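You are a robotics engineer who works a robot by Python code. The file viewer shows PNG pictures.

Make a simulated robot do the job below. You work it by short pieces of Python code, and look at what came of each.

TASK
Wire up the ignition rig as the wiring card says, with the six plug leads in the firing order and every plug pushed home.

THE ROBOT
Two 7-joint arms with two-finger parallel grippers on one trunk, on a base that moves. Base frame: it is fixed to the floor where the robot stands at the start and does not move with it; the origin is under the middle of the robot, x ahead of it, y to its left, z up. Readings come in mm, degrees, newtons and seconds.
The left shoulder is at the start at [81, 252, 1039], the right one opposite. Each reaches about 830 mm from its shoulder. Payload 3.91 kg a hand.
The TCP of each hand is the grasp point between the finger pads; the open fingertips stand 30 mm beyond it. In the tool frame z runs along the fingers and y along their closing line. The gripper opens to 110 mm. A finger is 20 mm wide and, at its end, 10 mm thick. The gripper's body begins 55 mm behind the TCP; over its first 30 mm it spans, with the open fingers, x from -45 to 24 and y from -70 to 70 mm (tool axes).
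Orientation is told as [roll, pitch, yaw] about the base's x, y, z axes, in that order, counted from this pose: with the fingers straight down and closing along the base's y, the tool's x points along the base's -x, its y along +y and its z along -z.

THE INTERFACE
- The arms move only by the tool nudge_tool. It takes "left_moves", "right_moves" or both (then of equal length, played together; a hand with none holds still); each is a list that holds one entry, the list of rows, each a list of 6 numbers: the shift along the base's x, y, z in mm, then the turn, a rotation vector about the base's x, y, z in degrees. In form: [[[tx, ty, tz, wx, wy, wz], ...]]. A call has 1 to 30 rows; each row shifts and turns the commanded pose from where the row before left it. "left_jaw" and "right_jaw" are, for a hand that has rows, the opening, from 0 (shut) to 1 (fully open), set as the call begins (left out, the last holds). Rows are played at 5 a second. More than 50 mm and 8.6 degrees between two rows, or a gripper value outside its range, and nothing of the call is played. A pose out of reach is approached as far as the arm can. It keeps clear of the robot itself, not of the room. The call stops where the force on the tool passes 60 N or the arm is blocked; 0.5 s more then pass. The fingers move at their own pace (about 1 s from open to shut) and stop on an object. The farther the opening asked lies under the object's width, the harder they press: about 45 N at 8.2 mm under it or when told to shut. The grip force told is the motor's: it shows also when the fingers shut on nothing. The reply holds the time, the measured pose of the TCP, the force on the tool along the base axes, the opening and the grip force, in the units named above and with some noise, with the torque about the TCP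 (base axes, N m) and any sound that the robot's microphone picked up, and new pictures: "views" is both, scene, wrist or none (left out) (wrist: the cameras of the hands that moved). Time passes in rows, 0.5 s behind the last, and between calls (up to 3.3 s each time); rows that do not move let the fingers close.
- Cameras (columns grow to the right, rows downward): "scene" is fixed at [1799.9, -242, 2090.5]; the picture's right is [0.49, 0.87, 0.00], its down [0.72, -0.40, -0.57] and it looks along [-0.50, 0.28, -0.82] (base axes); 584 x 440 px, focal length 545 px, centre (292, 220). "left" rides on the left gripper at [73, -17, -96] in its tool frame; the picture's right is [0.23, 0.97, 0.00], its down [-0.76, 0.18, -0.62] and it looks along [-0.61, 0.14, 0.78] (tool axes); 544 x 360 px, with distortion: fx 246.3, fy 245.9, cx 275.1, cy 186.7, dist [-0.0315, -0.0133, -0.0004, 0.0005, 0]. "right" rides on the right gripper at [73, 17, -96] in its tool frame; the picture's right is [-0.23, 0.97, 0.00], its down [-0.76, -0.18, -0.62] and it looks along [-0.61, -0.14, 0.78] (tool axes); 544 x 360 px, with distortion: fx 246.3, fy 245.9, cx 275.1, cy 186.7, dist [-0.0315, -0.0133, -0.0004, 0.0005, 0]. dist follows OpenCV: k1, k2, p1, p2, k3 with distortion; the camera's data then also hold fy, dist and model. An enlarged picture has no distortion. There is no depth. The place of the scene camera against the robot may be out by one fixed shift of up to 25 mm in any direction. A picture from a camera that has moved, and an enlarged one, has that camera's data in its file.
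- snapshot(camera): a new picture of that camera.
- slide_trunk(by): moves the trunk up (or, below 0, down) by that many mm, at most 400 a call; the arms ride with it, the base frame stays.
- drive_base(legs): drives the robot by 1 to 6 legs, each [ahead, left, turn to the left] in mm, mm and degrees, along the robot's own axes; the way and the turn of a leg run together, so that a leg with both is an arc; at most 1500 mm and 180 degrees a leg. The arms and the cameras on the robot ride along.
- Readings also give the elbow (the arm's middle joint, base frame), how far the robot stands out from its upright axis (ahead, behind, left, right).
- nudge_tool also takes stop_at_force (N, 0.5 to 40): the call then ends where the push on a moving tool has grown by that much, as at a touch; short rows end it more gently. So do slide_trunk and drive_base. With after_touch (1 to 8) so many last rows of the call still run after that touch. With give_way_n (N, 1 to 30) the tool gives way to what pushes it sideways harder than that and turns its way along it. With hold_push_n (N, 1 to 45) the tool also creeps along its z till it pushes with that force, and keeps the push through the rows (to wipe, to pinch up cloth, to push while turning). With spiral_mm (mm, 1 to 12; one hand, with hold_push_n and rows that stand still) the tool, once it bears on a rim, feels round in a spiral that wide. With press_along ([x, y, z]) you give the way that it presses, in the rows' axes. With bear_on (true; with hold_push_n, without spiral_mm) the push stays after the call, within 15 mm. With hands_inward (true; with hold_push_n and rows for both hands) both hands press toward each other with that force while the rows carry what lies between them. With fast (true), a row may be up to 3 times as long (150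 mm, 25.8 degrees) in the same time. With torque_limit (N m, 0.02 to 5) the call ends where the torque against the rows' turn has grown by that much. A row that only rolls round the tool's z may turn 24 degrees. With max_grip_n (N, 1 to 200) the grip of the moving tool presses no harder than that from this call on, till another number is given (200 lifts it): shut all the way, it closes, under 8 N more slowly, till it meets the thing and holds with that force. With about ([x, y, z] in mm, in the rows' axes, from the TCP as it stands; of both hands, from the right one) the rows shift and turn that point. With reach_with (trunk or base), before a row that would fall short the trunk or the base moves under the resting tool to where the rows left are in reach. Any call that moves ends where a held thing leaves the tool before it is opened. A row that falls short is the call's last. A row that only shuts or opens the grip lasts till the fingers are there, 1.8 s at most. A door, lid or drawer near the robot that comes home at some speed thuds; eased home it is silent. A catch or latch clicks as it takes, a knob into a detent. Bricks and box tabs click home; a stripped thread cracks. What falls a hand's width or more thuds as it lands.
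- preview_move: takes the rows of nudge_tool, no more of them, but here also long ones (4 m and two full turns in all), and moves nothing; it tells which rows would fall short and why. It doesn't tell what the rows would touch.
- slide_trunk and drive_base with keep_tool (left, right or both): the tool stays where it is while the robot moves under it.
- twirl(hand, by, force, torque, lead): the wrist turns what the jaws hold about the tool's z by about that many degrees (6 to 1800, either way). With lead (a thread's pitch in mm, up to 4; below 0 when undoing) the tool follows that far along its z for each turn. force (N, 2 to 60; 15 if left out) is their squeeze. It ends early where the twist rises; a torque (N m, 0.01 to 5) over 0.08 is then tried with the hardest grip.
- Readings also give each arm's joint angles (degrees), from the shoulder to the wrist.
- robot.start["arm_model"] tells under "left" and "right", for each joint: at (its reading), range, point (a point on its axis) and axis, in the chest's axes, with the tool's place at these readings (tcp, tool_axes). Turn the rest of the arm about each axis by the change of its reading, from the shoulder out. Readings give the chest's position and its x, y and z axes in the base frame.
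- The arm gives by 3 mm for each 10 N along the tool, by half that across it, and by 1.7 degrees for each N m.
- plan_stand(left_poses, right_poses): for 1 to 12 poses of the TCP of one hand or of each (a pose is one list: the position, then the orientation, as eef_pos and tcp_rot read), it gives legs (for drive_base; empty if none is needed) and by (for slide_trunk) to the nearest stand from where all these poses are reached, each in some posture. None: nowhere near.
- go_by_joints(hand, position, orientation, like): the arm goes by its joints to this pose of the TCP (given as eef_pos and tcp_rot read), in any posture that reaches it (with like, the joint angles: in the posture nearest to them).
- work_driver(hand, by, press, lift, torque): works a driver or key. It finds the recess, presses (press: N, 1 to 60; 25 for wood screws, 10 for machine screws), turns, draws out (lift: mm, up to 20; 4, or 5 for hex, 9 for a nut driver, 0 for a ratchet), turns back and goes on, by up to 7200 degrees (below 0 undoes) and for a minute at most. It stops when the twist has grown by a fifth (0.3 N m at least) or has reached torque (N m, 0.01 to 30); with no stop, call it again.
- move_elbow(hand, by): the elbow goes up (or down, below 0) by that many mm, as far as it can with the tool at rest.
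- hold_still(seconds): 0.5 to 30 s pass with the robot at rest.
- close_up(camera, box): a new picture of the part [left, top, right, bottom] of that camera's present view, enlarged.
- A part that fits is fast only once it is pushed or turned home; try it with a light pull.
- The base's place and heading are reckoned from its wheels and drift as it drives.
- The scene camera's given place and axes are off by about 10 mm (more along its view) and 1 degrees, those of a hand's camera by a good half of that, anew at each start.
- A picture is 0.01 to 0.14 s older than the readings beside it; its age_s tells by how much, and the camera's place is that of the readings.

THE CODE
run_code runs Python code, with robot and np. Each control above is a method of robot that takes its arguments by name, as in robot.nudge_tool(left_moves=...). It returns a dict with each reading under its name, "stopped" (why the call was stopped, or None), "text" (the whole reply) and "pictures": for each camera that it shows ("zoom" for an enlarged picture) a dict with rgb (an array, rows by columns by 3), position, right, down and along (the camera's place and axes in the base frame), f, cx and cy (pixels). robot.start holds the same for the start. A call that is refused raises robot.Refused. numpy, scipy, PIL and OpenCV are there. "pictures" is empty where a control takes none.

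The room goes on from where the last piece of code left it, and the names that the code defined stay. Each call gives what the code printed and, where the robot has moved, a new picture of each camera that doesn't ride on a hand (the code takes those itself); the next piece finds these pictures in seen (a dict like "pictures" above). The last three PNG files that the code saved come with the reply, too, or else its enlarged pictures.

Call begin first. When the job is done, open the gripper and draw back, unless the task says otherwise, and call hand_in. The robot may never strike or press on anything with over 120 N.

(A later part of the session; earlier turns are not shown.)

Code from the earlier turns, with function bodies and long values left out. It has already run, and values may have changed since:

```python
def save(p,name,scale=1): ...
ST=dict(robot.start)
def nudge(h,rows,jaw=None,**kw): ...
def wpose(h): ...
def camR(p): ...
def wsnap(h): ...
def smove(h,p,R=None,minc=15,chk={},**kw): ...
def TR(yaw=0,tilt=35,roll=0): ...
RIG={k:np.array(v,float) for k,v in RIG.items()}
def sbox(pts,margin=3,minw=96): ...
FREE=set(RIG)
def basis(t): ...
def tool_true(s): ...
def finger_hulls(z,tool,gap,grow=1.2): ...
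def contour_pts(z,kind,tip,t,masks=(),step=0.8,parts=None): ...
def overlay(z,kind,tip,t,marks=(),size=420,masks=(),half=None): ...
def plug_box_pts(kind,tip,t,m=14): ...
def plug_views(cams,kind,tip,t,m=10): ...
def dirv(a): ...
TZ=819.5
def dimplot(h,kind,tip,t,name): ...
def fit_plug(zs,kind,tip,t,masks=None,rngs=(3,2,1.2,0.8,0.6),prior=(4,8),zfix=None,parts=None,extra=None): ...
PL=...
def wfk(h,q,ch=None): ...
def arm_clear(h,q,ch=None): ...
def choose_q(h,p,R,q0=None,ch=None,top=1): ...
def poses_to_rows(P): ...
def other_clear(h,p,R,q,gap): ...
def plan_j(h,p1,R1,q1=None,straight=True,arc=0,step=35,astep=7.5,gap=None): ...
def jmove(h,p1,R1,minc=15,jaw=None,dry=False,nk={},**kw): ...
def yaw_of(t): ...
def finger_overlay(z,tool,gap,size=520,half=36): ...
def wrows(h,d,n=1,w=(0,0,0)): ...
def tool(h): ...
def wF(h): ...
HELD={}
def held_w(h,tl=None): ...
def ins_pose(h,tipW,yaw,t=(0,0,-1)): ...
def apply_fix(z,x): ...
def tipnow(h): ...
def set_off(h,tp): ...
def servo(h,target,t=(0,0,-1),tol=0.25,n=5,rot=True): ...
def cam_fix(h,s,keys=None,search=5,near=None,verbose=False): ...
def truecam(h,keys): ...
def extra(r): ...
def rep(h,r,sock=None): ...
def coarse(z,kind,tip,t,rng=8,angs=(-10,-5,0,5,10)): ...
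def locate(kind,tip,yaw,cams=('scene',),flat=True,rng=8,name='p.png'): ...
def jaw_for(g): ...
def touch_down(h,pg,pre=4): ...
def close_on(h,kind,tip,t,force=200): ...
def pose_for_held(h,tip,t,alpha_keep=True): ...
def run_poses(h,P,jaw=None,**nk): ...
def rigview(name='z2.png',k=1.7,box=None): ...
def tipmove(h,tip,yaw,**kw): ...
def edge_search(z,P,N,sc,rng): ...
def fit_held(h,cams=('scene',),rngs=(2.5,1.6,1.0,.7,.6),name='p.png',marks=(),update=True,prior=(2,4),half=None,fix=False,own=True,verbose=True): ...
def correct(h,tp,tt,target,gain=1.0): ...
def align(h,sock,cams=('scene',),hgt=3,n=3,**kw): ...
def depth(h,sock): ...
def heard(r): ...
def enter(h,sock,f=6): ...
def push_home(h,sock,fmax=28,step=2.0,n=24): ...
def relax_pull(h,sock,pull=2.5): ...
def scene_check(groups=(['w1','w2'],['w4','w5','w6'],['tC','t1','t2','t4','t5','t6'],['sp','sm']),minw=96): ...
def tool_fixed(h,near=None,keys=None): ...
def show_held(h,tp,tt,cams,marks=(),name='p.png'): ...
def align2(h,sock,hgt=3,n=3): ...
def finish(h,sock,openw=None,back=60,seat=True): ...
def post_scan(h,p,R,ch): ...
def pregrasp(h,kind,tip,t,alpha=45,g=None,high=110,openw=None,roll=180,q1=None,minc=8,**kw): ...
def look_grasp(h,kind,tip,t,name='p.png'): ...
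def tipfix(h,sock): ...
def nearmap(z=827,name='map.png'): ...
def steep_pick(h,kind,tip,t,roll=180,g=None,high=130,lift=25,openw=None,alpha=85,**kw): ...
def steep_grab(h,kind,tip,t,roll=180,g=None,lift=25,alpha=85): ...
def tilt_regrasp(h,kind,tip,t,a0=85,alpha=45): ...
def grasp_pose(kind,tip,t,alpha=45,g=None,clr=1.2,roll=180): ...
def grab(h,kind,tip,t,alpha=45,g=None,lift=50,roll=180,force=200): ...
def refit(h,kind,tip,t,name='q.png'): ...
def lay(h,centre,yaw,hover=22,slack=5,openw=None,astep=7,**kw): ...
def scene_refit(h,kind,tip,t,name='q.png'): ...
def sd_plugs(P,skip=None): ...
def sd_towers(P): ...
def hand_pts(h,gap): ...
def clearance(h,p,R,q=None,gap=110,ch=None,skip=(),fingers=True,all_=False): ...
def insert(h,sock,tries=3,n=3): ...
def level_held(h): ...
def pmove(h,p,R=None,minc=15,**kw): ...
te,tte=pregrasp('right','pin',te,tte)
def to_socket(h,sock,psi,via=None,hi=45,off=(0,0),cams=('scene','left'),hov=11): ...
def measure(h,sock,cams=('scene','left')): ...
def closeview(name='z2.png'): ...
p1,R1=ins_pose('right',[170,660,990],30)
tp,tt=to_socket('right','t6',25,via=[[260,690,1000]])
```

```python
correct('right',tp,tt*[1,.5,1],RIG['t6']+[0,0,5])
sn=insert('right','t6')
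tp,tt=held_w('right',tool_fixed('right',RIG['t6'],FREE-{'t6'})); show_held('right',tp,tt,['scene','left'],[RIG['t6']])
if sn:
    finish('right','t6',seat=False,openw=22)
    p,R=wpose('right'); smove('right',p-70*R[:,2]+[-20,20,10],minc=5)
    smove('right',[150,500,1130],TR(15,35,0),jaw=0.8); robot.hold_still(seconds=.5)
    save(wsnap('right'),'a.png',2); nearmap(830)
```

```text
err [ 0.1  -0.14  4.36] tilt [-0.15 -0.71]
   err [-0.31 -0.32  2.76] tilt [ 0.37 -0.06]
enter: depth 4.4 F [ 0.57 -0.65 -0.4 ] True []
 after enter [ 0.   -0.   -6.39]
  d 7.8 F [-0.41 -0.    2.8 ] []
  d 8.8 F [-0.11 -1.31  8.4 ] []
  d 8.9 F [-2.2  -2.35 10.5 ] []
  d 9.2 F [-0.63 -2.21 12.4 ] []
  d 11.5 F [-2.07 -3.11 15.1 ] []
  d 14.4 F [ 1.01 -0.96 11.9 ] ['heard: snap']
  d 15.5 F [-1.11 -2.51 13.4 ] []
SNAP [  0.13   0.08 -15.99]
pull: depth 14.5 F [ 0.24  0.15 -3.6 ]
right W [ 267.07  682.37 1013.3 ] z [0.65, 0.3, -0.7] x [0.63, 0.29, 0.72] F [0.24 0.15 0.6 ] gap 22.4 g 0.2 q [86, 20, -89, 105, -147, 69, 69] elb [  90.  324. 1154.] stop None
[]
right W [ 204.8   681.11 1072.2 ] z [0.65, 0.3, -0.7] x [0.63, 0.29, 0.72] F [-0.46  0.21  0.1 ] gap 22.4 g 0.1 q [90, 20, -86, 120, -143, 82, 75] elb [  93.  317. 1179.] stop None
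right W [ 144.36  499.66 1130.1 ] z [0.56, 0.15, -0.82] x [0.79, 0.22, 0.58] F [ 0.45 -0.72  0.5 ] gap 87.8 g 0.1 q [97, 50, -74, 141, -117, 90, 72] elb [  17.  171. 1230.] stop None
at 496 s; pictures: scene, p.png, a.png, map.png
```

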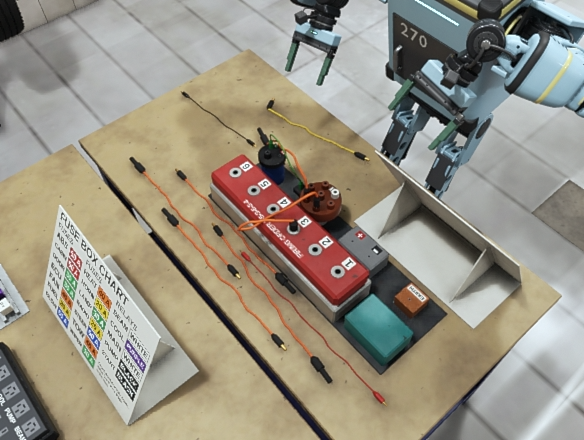

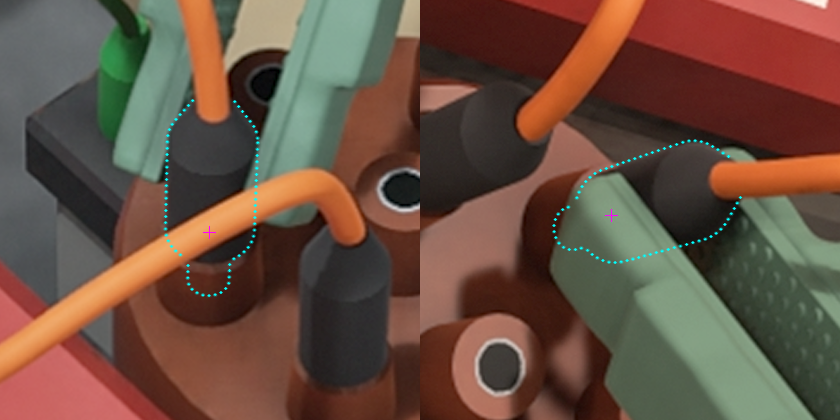

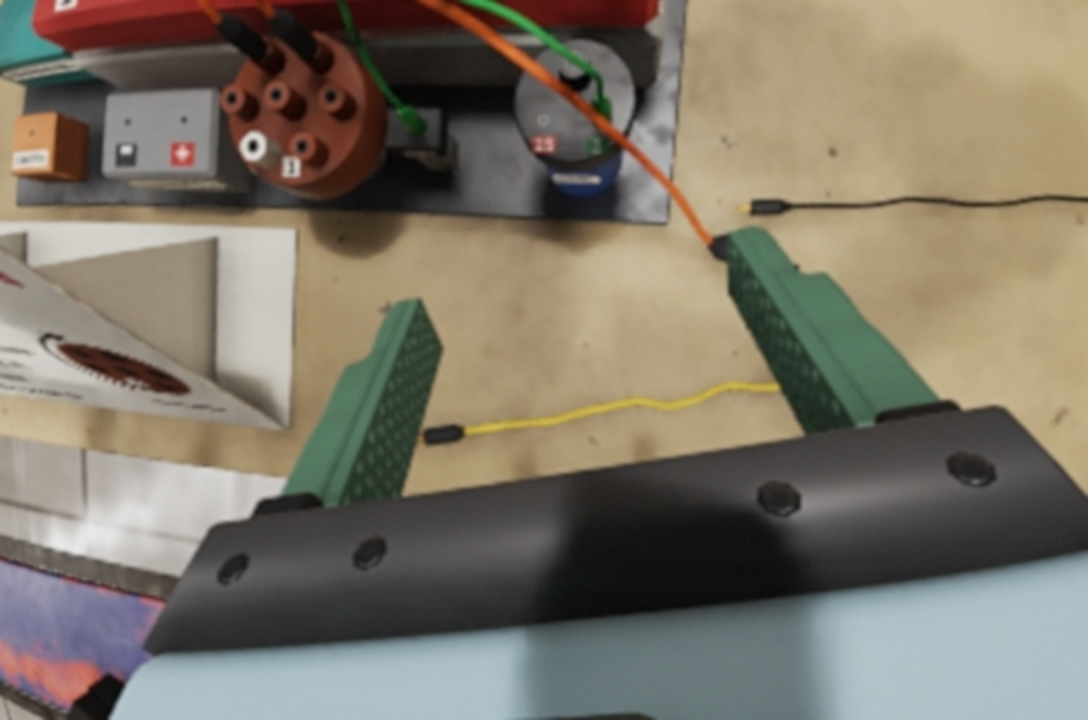

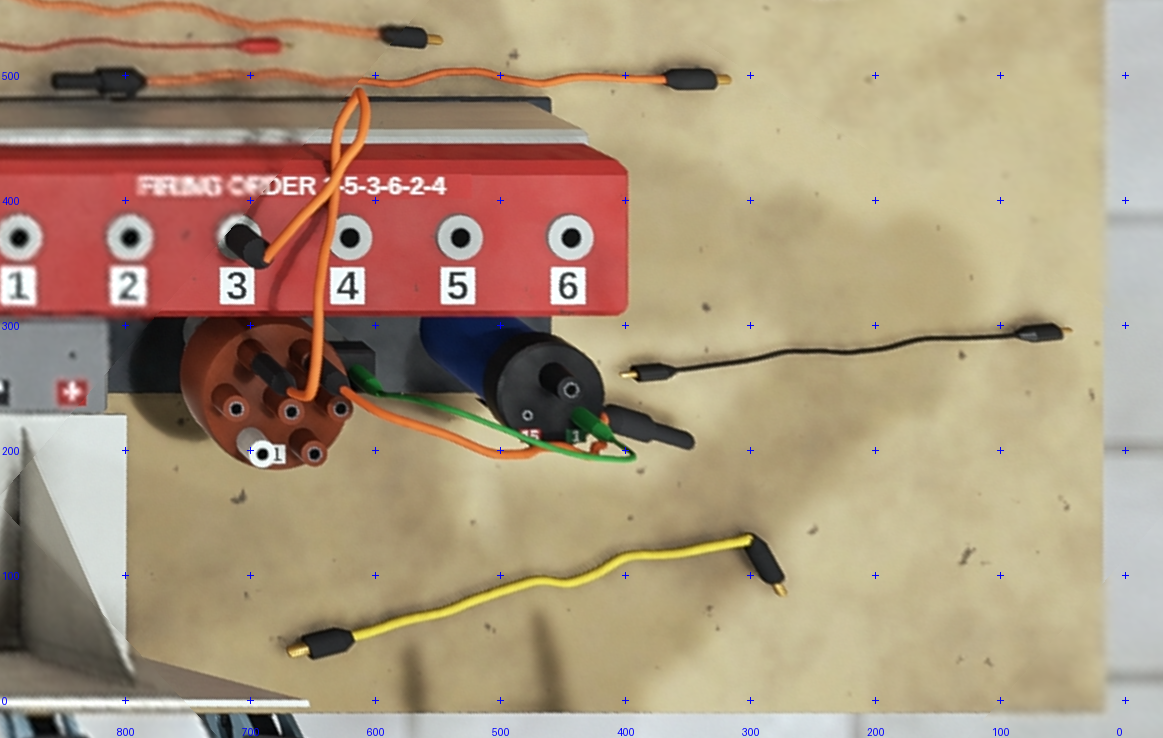

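```python
tb,ttb=locate('boot',[204,346],-108,name='q.png')
tb,ttb=steep_pick('right','boot',tb,ttb,high=170,alpha=92)
```

```text
boot tip [207.6  350.45 830.51] yaw -106.7 pitch 0.0 [(180, 148)]
grasp clearance (23.1, 'coil', [73.0, 17.0, -96.0])
right W [ 222.75  400.38 1020.4 ] z [0.01, 0.03, -1.0] x [0.29, 0.96, 0.03] F [-0.31 -0.03  0.8 ] gap 34.9 g 0.0 q [94, 51, -85, 104, -95, 88, -20] elb [  12.  164. 1211.] stop None
right W [223.34 395.51 873.2 ] z [0.01, 0.03, -1.0] x [0.28, 0.96, 0.03] F [-0.03  0.73  0.  ] gap 34.9 g 0.1 q [80, 47, -90, 94, -106, 74, -24] elb [   9.  184. 1147.] stop None
lateral 0.9 dz 0.9 dyaw -0.4 [(215, 137)]
at 501 s; pictures: scene, q.png, p.png
```

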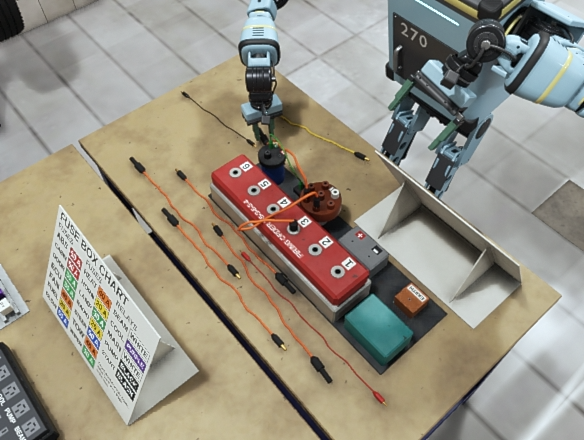

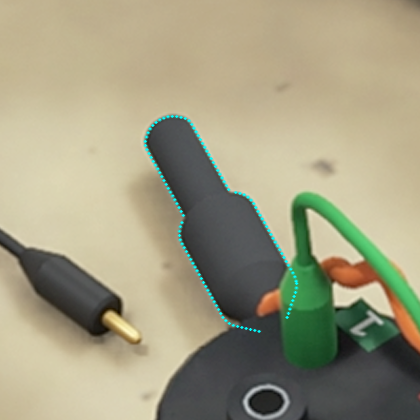

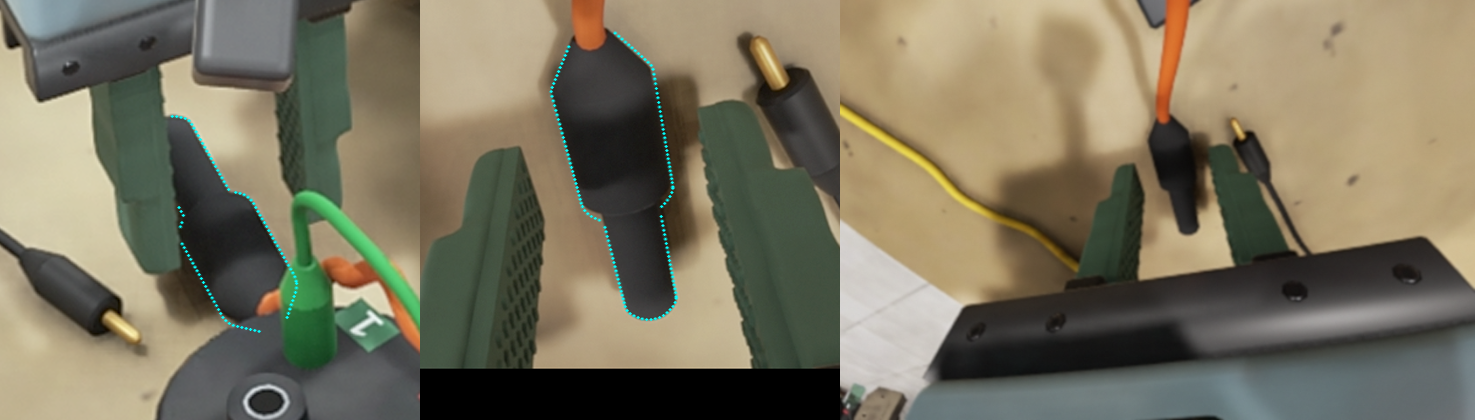

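```python
steep_grab('right','boot',tb,ttb,alpha=92)
p,R=wpose('right'); smove('right',p+[-50,20,0],minc=8,step=20)
tb,ttb=lay('right',[150,510],-65)
tb,ttb=tilt_regrasp('right','boot',tb,ttb,a0=92)
closeview()
```

```text
touch True [ 0.08  1.28 -0.63]
closed gap 20.0 g 45.1 [-52.32   0.    19.67] [-1.    0.   -0.03]
gap 20.0
right W [173.11 419.87 876.6 ] z [0.01, 0.03, -1.0] x [0.29, 0.96, 0.03] F [-0.32  0.38  0.4 ] gap 20.0 g 45.0 q [79, 50, -92, 107, -110, 75, -13] elb [  -1.  171. 1148.] stop None
right W [149.38 509.57 874.2 ] z [-0.01, 0.03, -1.0] x [-0.42, 0.91, 0.03] F [ 0.17 -0.14 -0.6 ] gap 20.0 g 44.1 q [82, 37, -97, 108, -110, 76, -41] elb [  45.  228. 1143.] stop None
touch True [0.12 0.53 0.48]
refit [163.57 461.09 830.46] -74.3 [(195, 128)]
{'ok': np.True_, 'clear': (35.3, 'coil', [-24.0, 70.0, -55.0]), 'margin': 2.1, 'jump': 8, 'q': array([  81.,   10., -111.,   92., -124.,  112.,  -15.])}
right W [145.24 529.36 851.8 ] z [0.19, -0.68, -0.7] x [-0.18, 0.68, -0.71] F [-0.46 -0.2  -0.1 ] gap 26.9 g 0.0 q [87, 7, -118, 92, -117, 106, -10] elb [  98.  392. 1138.] stop None
lateral 3.1 dz -2.0 dyaw 7.3 [(105, 41)]
at 516 s; pictures: scene, q.png, p.png, z2.png
```

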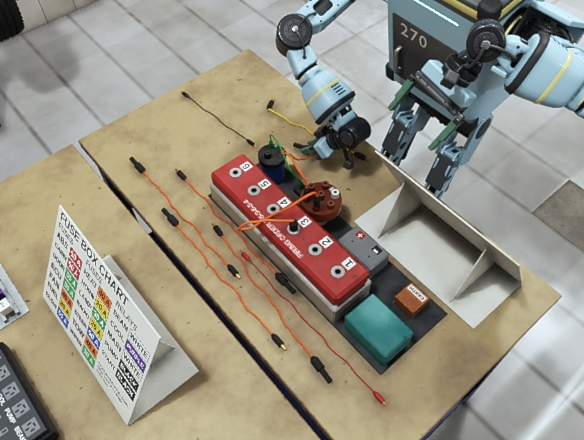

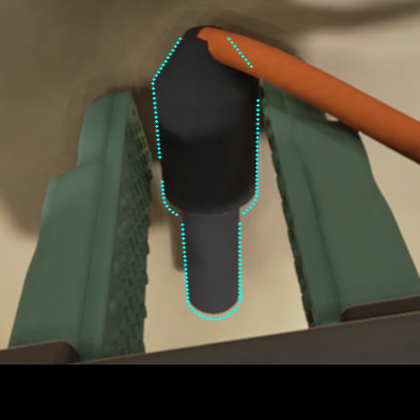

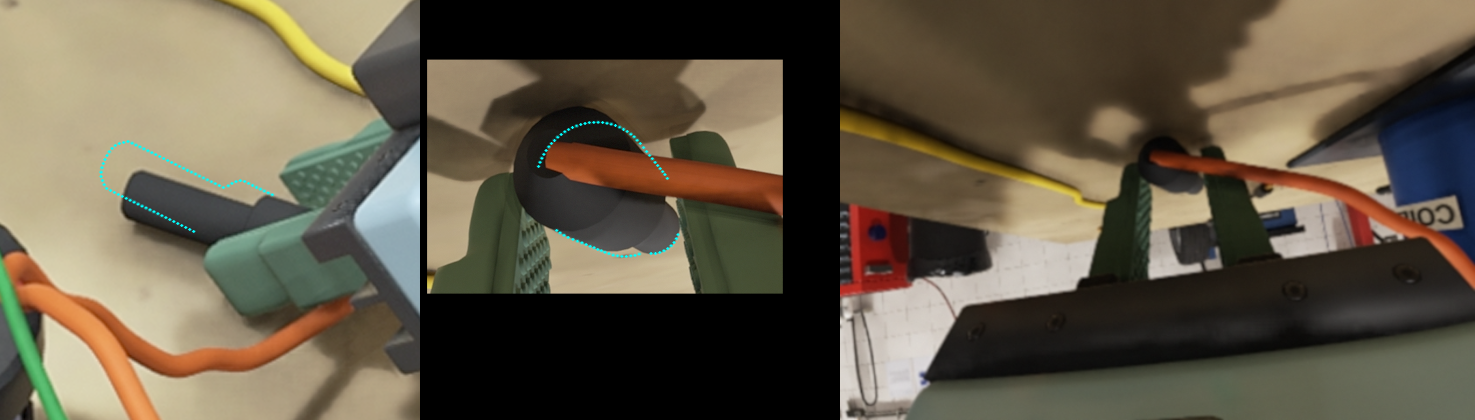

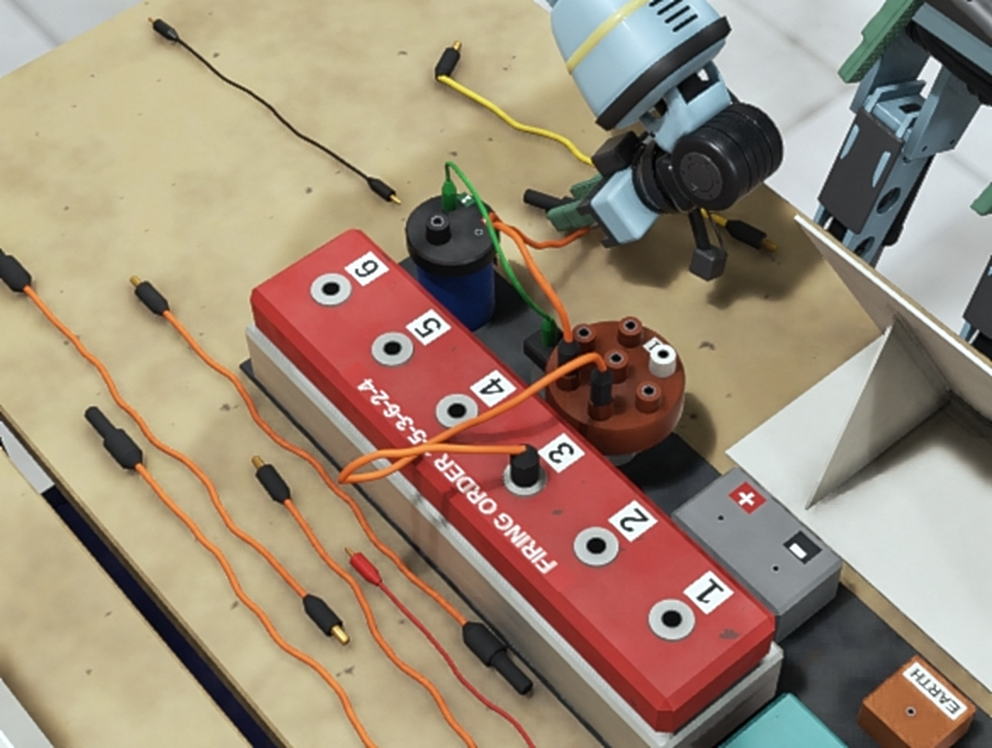

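```python
def both_refit(h,kind,tip,t,name='p.png',rngs=(6,4,3,2,1.2,.8)):
    s=wsnap(h); tl=tool_true(s); zs=plug_views(['scene',h],kind,tip,t,m=14); zs[1]['own']=kind!='lt'; masks=[finger_hulls(z,tl,ST[h+'_finger_gap'],2.5) for z in zs]
    tp,tt,info=fit_plug(zs,kind,tip,t,masks,rngs=rngs,prior=(6,8),zfix=TZ+PL[kind]['r']); p,R=tl
    print('refit',tp,'yaw',round(yaw_of(tt),1),'moved',tp-tip,info,'body centre in tool',R.T@(tp-tt*(PL[kind]['front']+PL[kind]['bl']/2)-p))
    save(np.hstack([overlay(z,kind,tp,tt,masks=m) for z,m in zip(zs,masks)]),name); return tp,dirv(yaw_of(tt))
tb,ttb=both_refit('right','boot',np.array([171,468,830.5]),dirv(-62))
```

```text
refit [167.48 472.79 830.43] yaw -63.8 moved [-3.52  4.79 -0.07] [(89, 87), (118, 62)] body centre in tool [ 9.27 -1.38 20.41]
at 516 s; pictures: p.png
```

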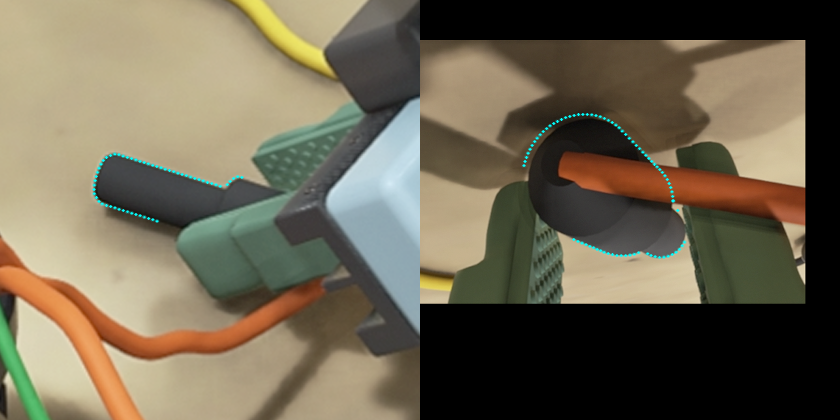

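```python
run_poses('right',[grasp_pose('boot',tb,ttb,45,g=12,clr=4)],jaw=jaw_for(29)); robot.hold_still(seconds=.5)
tb,ttb=both_refit('right','boot',tb,ttb,rngs=(4,3,2,1.2,.8),name='q.png')
grab('right','boot',tb,ttb,lift=0)
nudge('right',wrows('right',[0,0,25],2)+[[0]*6]*2)
fit_held('right',('scene',),rngs=(4,3,2,1.2,.8),prior=(4,3),update=False)
```

```text
right W [136.12 533.79 851.4 ] z [0.31, -0.64, -0.71] x [-0.31, 0.63, -0.71] F [ 0.59 -0.55  0.4 ] gap 28.8 g 0.1 q [88, 7, -122, 98, -122, 104, -14] elb [ 100.  390. 1147.] stop None
refit [163.98 468.69 830.49] yaw -68.1 moved [-3.5  -4.1   0.06] [(116, 33), (141, 7)] body centre in tool [ 0.61  0.52 28.63]
touch True [ 0.64  0.14 -1.28]
closed gap 19.9 g 45.3 [-36.27   0.    60.92] [-0.71  0.    0.71]
held right tip [-29.28   2.72  55.29] t [-73.86   7.06  67.04] d [ 6.58  2.72 -6.04] | tilt [ 28.91 -49.4 ] [(90, 33), (90, 34)]
at 522 s; pictures: scene, q.png, p.png
```

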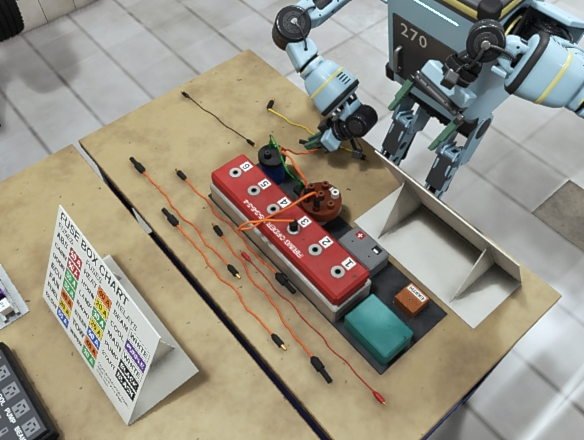

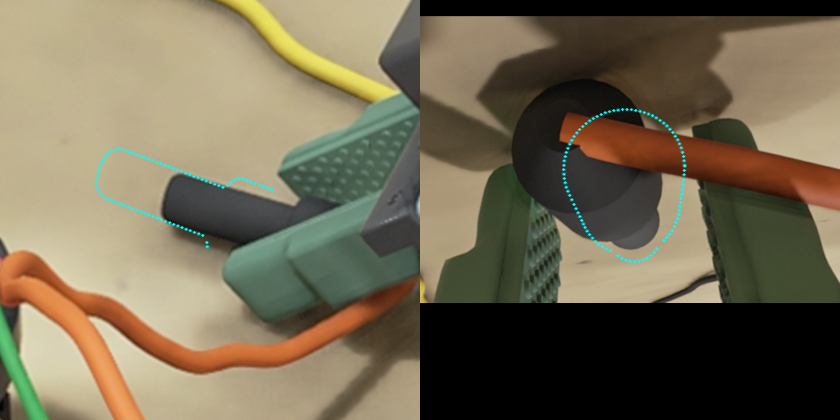

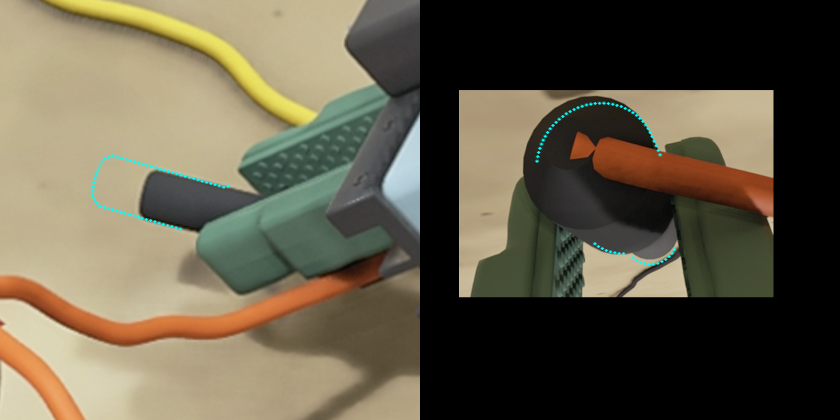

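```python
HELD['right']['tip']=HELD['right']['tip']-20*HELD['right']['t']
fit_held('right',('scene',),rngs=(5,4,3,2,1.2,.8),prior=(5,2),name='q.png'); level_held('right')
H=HELD['right']; H['t']=np.array([-.7071,0,.7071]); H['tip'][1]=0
t2=dirv(-80); tip2=np.r_[np.array([170,430])+51*t2[:2],830.5]; p1,R1=pose_for_held('right',tip2,t2); print(p1,clearance('right',p1,R1,gap=25,skip=('table',)))
p1[2]=TZ+1.2+7.07+21.2
smove('right',p1+[0,0,20],R1,minc=8,step=15); robot.hold_still(seconds=.5); closeview(); save(wsnap('right'),'a.png',1.5)
```

```text
held right tip [-18.47   1.38  47.08] t [-66.88   4.43  74.21] d [ 3.25  1.38 -0.1 ] | tilt [ 27.57 -50.13] [(59, 58), (93, 72)]
[170.8  425.44 850.74] (32.6, 'coil', [0.0, 70.0, -115.0])
right W [170.16 424.78 868.  ] z [0.12, -0.69, -0.71] x [-0.13, 0.7, -0.7] F [-0.29 -0.34  0.3 ] gap 19.9 g 45.4 q [93, 22, -122, 98, -117, 101, -14] elb [  92.  308. 1179.] stop None
at 525 s; pictures: scene, q.png, z2.png, a.png
```

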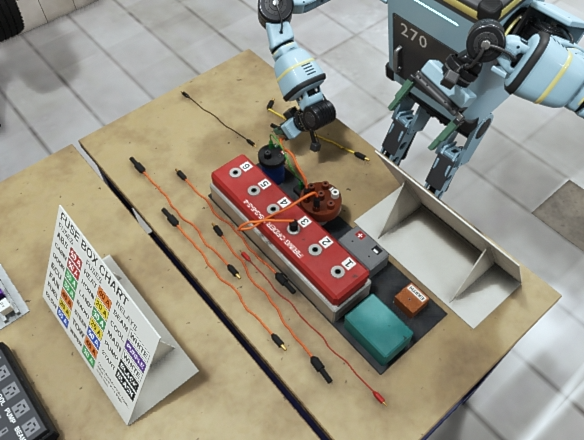

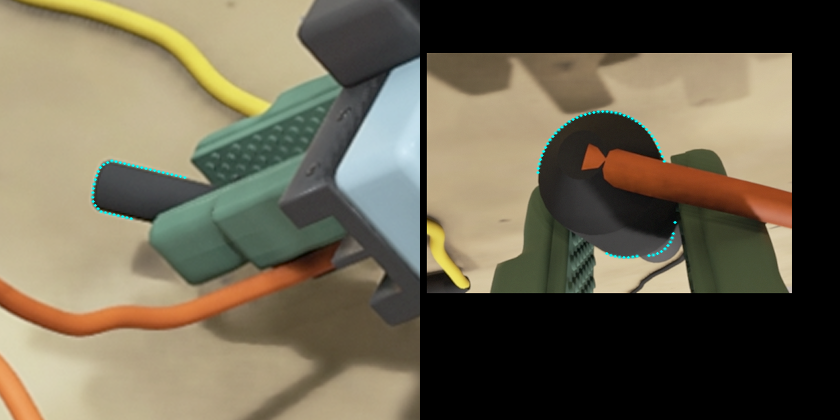

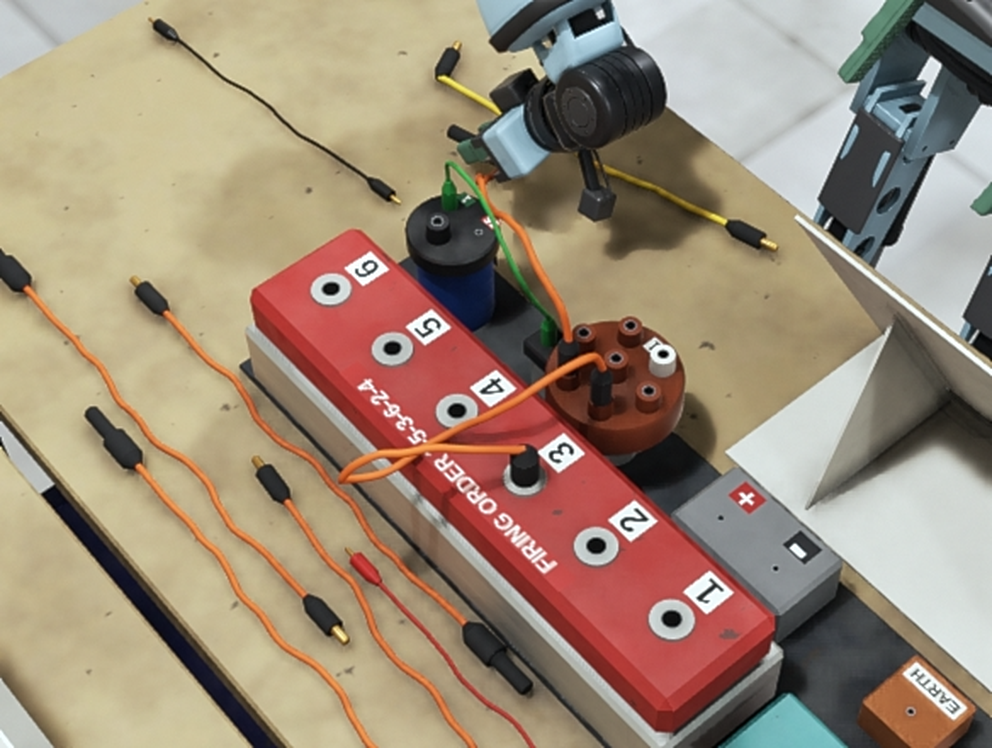

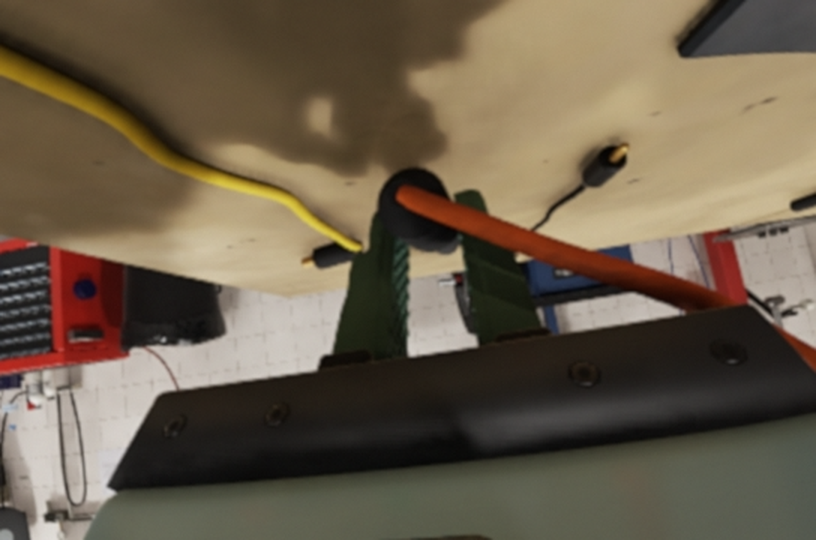

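```python
touch_down('right',p1); tb,ttb=held_w('right',wpose('right')); tb[2]=830.5; ttb=dirv(yaw_of(ttb))
nudge('right',[[0]*6]*2,jaw=jaw_for(25)); del HELD['right']
tb,ttb=both_refit('right','boot',tb,ttb,rngs=(5,4,3,2,1.2,.8),name='q.png')
run_poses('right',[grasp_pose('boot',tb,ttb,45,g=11,clr=3)]); robot.hold_still(seconds=.5)
tb,ttb=both_refit('right','boot',tb,ttb,rngs=(5,4,3,2,1.2,.8))
```

```text
touch True [-1.    0.87 -0.87]
refit [179.89 379.03 830.29] yaw -77.0 moved [ 1.04 -1.45 -0.21] [(54, 54), (127, 99)] body centre in tool [15.49 -0.44 11.49]
right W [164.59 446.76 849.9 ] z [0.16, -0.69, -0.71] x [-0.16, 0.69, -0.7] F [ 1.1  -0.57 -1.  ] gap 25.3 g 0.1 q [91, 18, -123, 97, -119, 100, -13] elb [  96.  329. 1164.] stop None
refit [175.04 383.53 830.2 ] yaw -80.3 moved [-4.85  4.5  -0.09] [(86, 82), (105, 69)] body centre in tool [ 4.99  1.13 21.26]
at 531 s; pictures: scene, q.png, p.png
```

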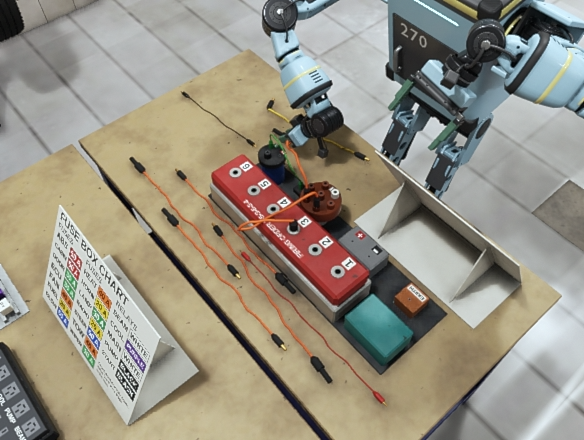

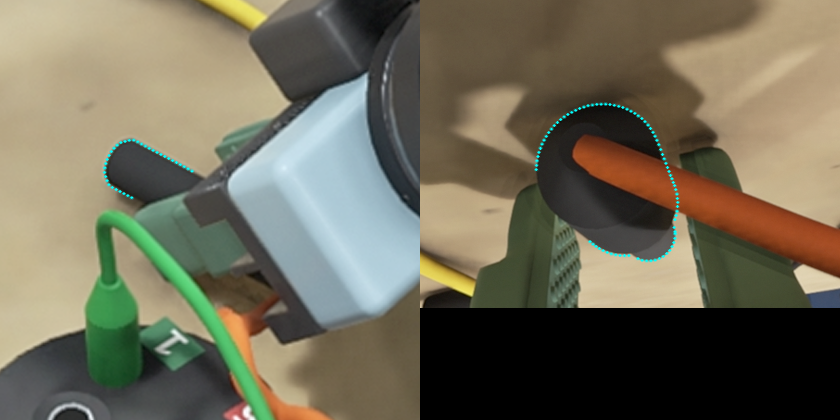

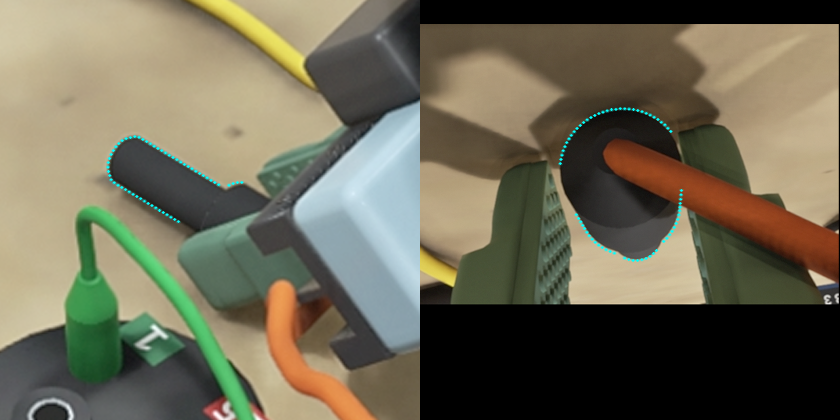

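```python
run_poses('right',[grasp_pose('boot',tb,ttb,45,g=13,clr=3)]); robot.hold_still(seconds=.5)
tb,ttb=both_refit('right','boot',tb,ttb,rngs=(4,3,2,1.2,.8),name='q.png')
p,R=wpose('right'); touch_down('right',np.r_[p[:2],TZ+1.2+28.3],pre=2)
close_on('right','boot',tb,ttb); nudge('right',wrows('right',[0,0,25],2)+[[0]*6]*2)
fit_held('right',('scene',),rngs=(4,3,2,1.2,.8),prior=(4,2)); level_held('right')
def gval(h):
    H=HELD[h]; return float((H['tip']-np.array([0,0,30]))@H['t'])-PL[H['kind']]['front']
print('g',gval('right'))
```

```text
right W [163.67 452.43 851.2 ] z [0.13, -0.7, -0.71] x [-0.12, 0.7, -0.71] F [-0.28  0.99  1.1 ] gap 25.3 g 0.2 q [90, 17, -121, 95, -117, 101, -11] elb [  96.  333. 1162.] stop None
refit [170.84 387.84 830.19] yaw -82.8 moved [-4.2   4.31 -0.01] [(90, 83), (110, 72)] body centre in tool [ 5.5   1.47 22.99]
touch True [-0.84 -0.93 -0.4 ]
closed gap 20.1 g 45.2 [-32.     0.    58.49] [-0.7   0.    0.71]
held right tip [-31.6   -0.07  58.24] t [-69.12  -0.04  72.26] d [ 0.4  -0.07 -0.24] | tilt [  9.39 -56.51] [(87, 82), (68, 61)]
g 6.2528711031628035
at 537 s; pictures: scene, q.png, p.png
```

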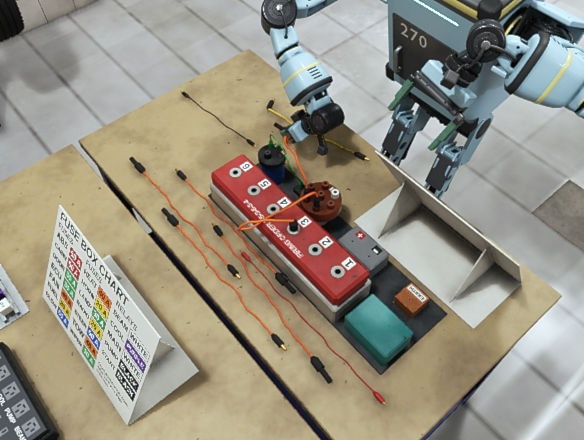

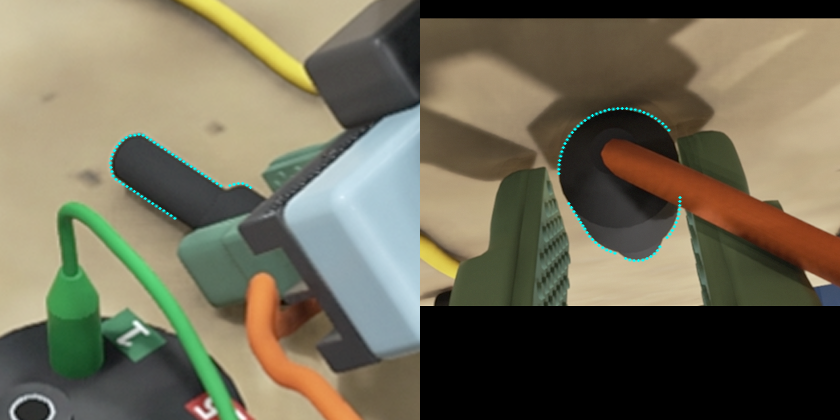

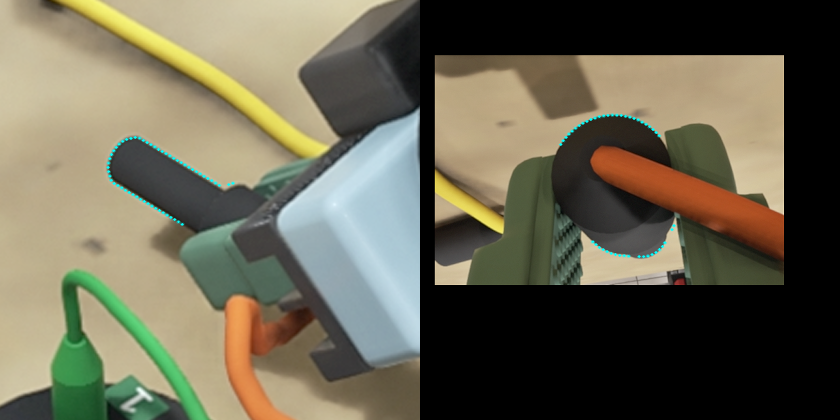

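```python
nudge('right',wrows('right',[-10,0,70],3))
p1,R1=ins_pose('right',[170,480,1020],65); jmove('right',p1,R1,astep=6,step=25,dry=True)
jmove('right',p1,R1,astep=6,step=25)
tipmove('right',[250,540,1200],60,step=25); tipmove('right',[400,520,1180],60,step=20); robot.hold_still(seconds=.5); closeview('z1.png')
tipmove('right',[430,490,1040],60,step=20); robot.hold_still(seconds=1); closeview(); save(wsnap('left'),'b.png',2)
```

```text
{'ok': True, 'clear': (64.9, 'coil', [24.0, 70.0, -55.0]), 'other': 253, 'margin': 13, 'jump': 7, 'q1': [112, 70, -106, 128, -84, 40, -11], 'n': 16}
right W [ 164.63  465.56 1084.2 ] z [0.3, 0.62, -0.72] x [0.3, 0.66, 0.69] F [ 0.59 -0.55  0.1 ] gap 20.1 g 45.3 q [100, 70, -91, 128, -87, 45, -9] elb [ -79.  101. 1233.] stop None
right W [ 242.76  524.1  1263.8 ] z [0.34, 0.6, -0.72] x [0.36, 0.63, 0.69] F [-0.19  0.05  0.1 ] gap 20.1 g 44.5 q [118, 50, -82, 107, -74, 62, 0] elb [   6.  167. 1309.] stop None
right W [ 389.09  505.81 1243.2 ] z [0.35, 0.6, -0.72] x [0.36, 0.62, 0.69] F [ 0.49 -0.12 -1.2 ] gap 20.1 g 45.1 q [111, 34, -81, 69, -70, 66, -25] elb [  68.  245. 1297.] stop None
right W [ 420.38  475.26 1104.2 ] z [0.35, 0.6, -0.72] x [0.36, 0.62, 0.69] F [-0.27  0.58  0.8 ] gap 20.1 g 44.6 q [98, 34, -82, 63, -70, 56, -39] elb [  69.  242. 1228.] stop None
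at 550 s; pictures: scene, z1.png, z2.png, b.png
```

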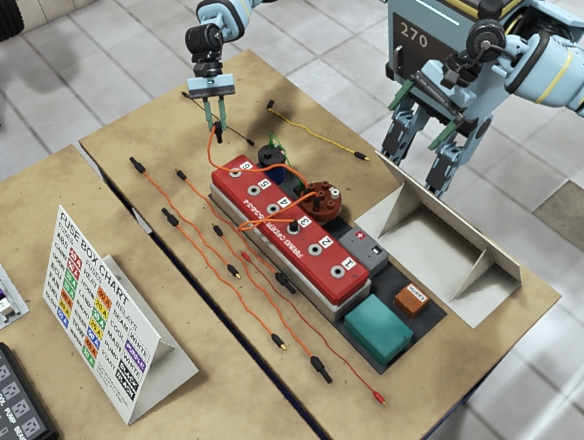

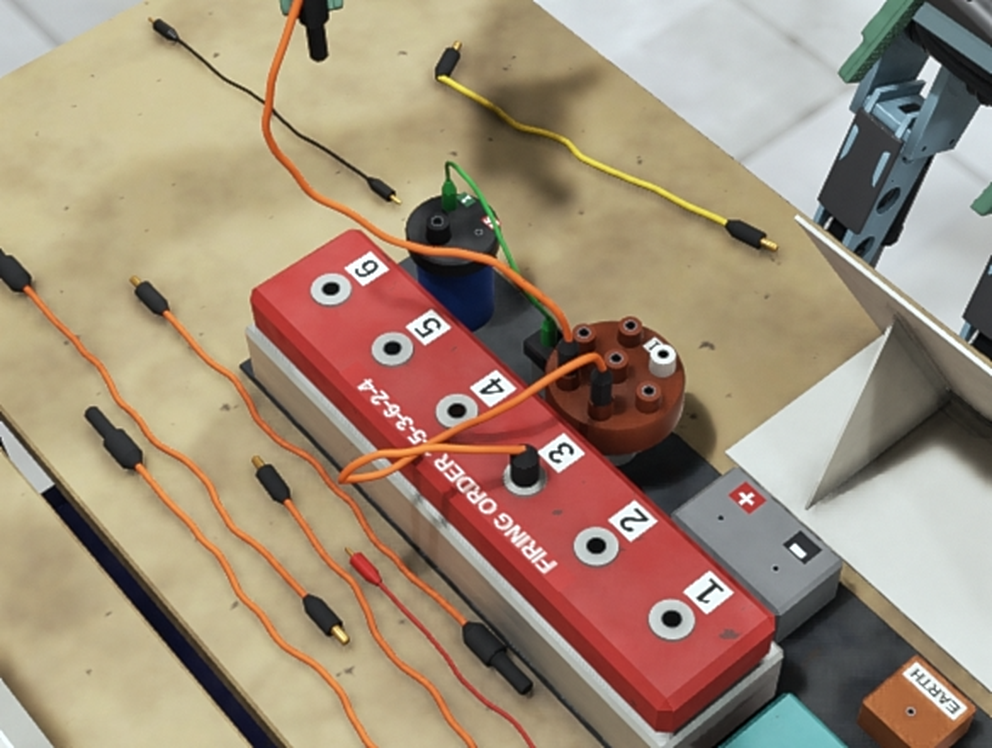

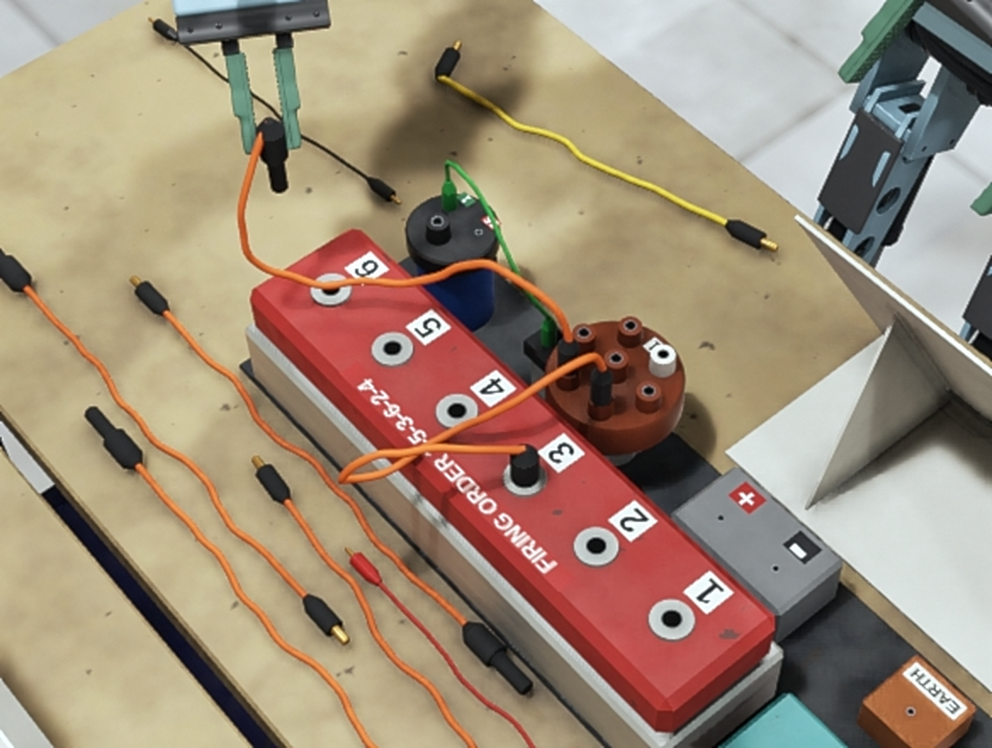

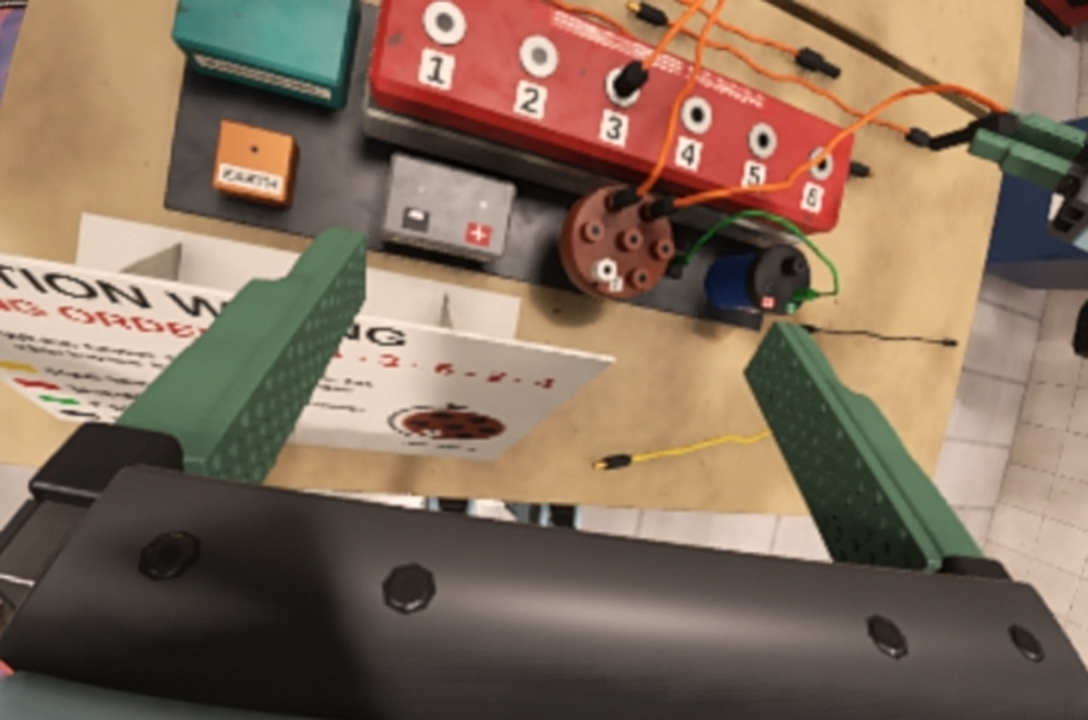

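```python
tp,tt=to_socket('right','w6',60,off=(22,-22),hov=14); print('g',gval('right')); closeview()
```

```text
home clearance [(-0.7, 'towers', [-10.0, -14.0, 30.0]), (4.8, 'engine', [-10.0, -14.0, 30.0]), (53.2, 'plugs', [-24.0, -70.0, -55.0])]
right W [ 435.04  495.01 1058.7 ] z [0.34, 0.6, -0.73] x [0.37, 0.63, 0.69] F [ 0.36  0.22 -0.6 ] gap 20.1 g 44.6 q [94, 29, -82, 56, -70, 54, -43] elb [  80.  271. 1203.] stop None
right W [ 434.93  491.95 1027.4 ] z [0.35, 0.6, -0.72] x [0.36, 0.63, 0.69] F [-1.01 -0.38 -0.1 ] gap 20.1 g 45.4 q [91, 28, -82, 54, -70, 52, -46] elb [  79.  271. 1189.] stop None
held right tip [-31.34  -0.44  56.65] t [-70.85  -0.3   70.57] d [ 0.07 -0.21 -0.12] | tilt [-0.47 -1.09] [(99, 77), (110, 110), (74, 31)]
offset [ 21.74 -23.3   13.24]
g 5.017232747074161
at 553 s; pictures: scene, p.png, z2.png
```

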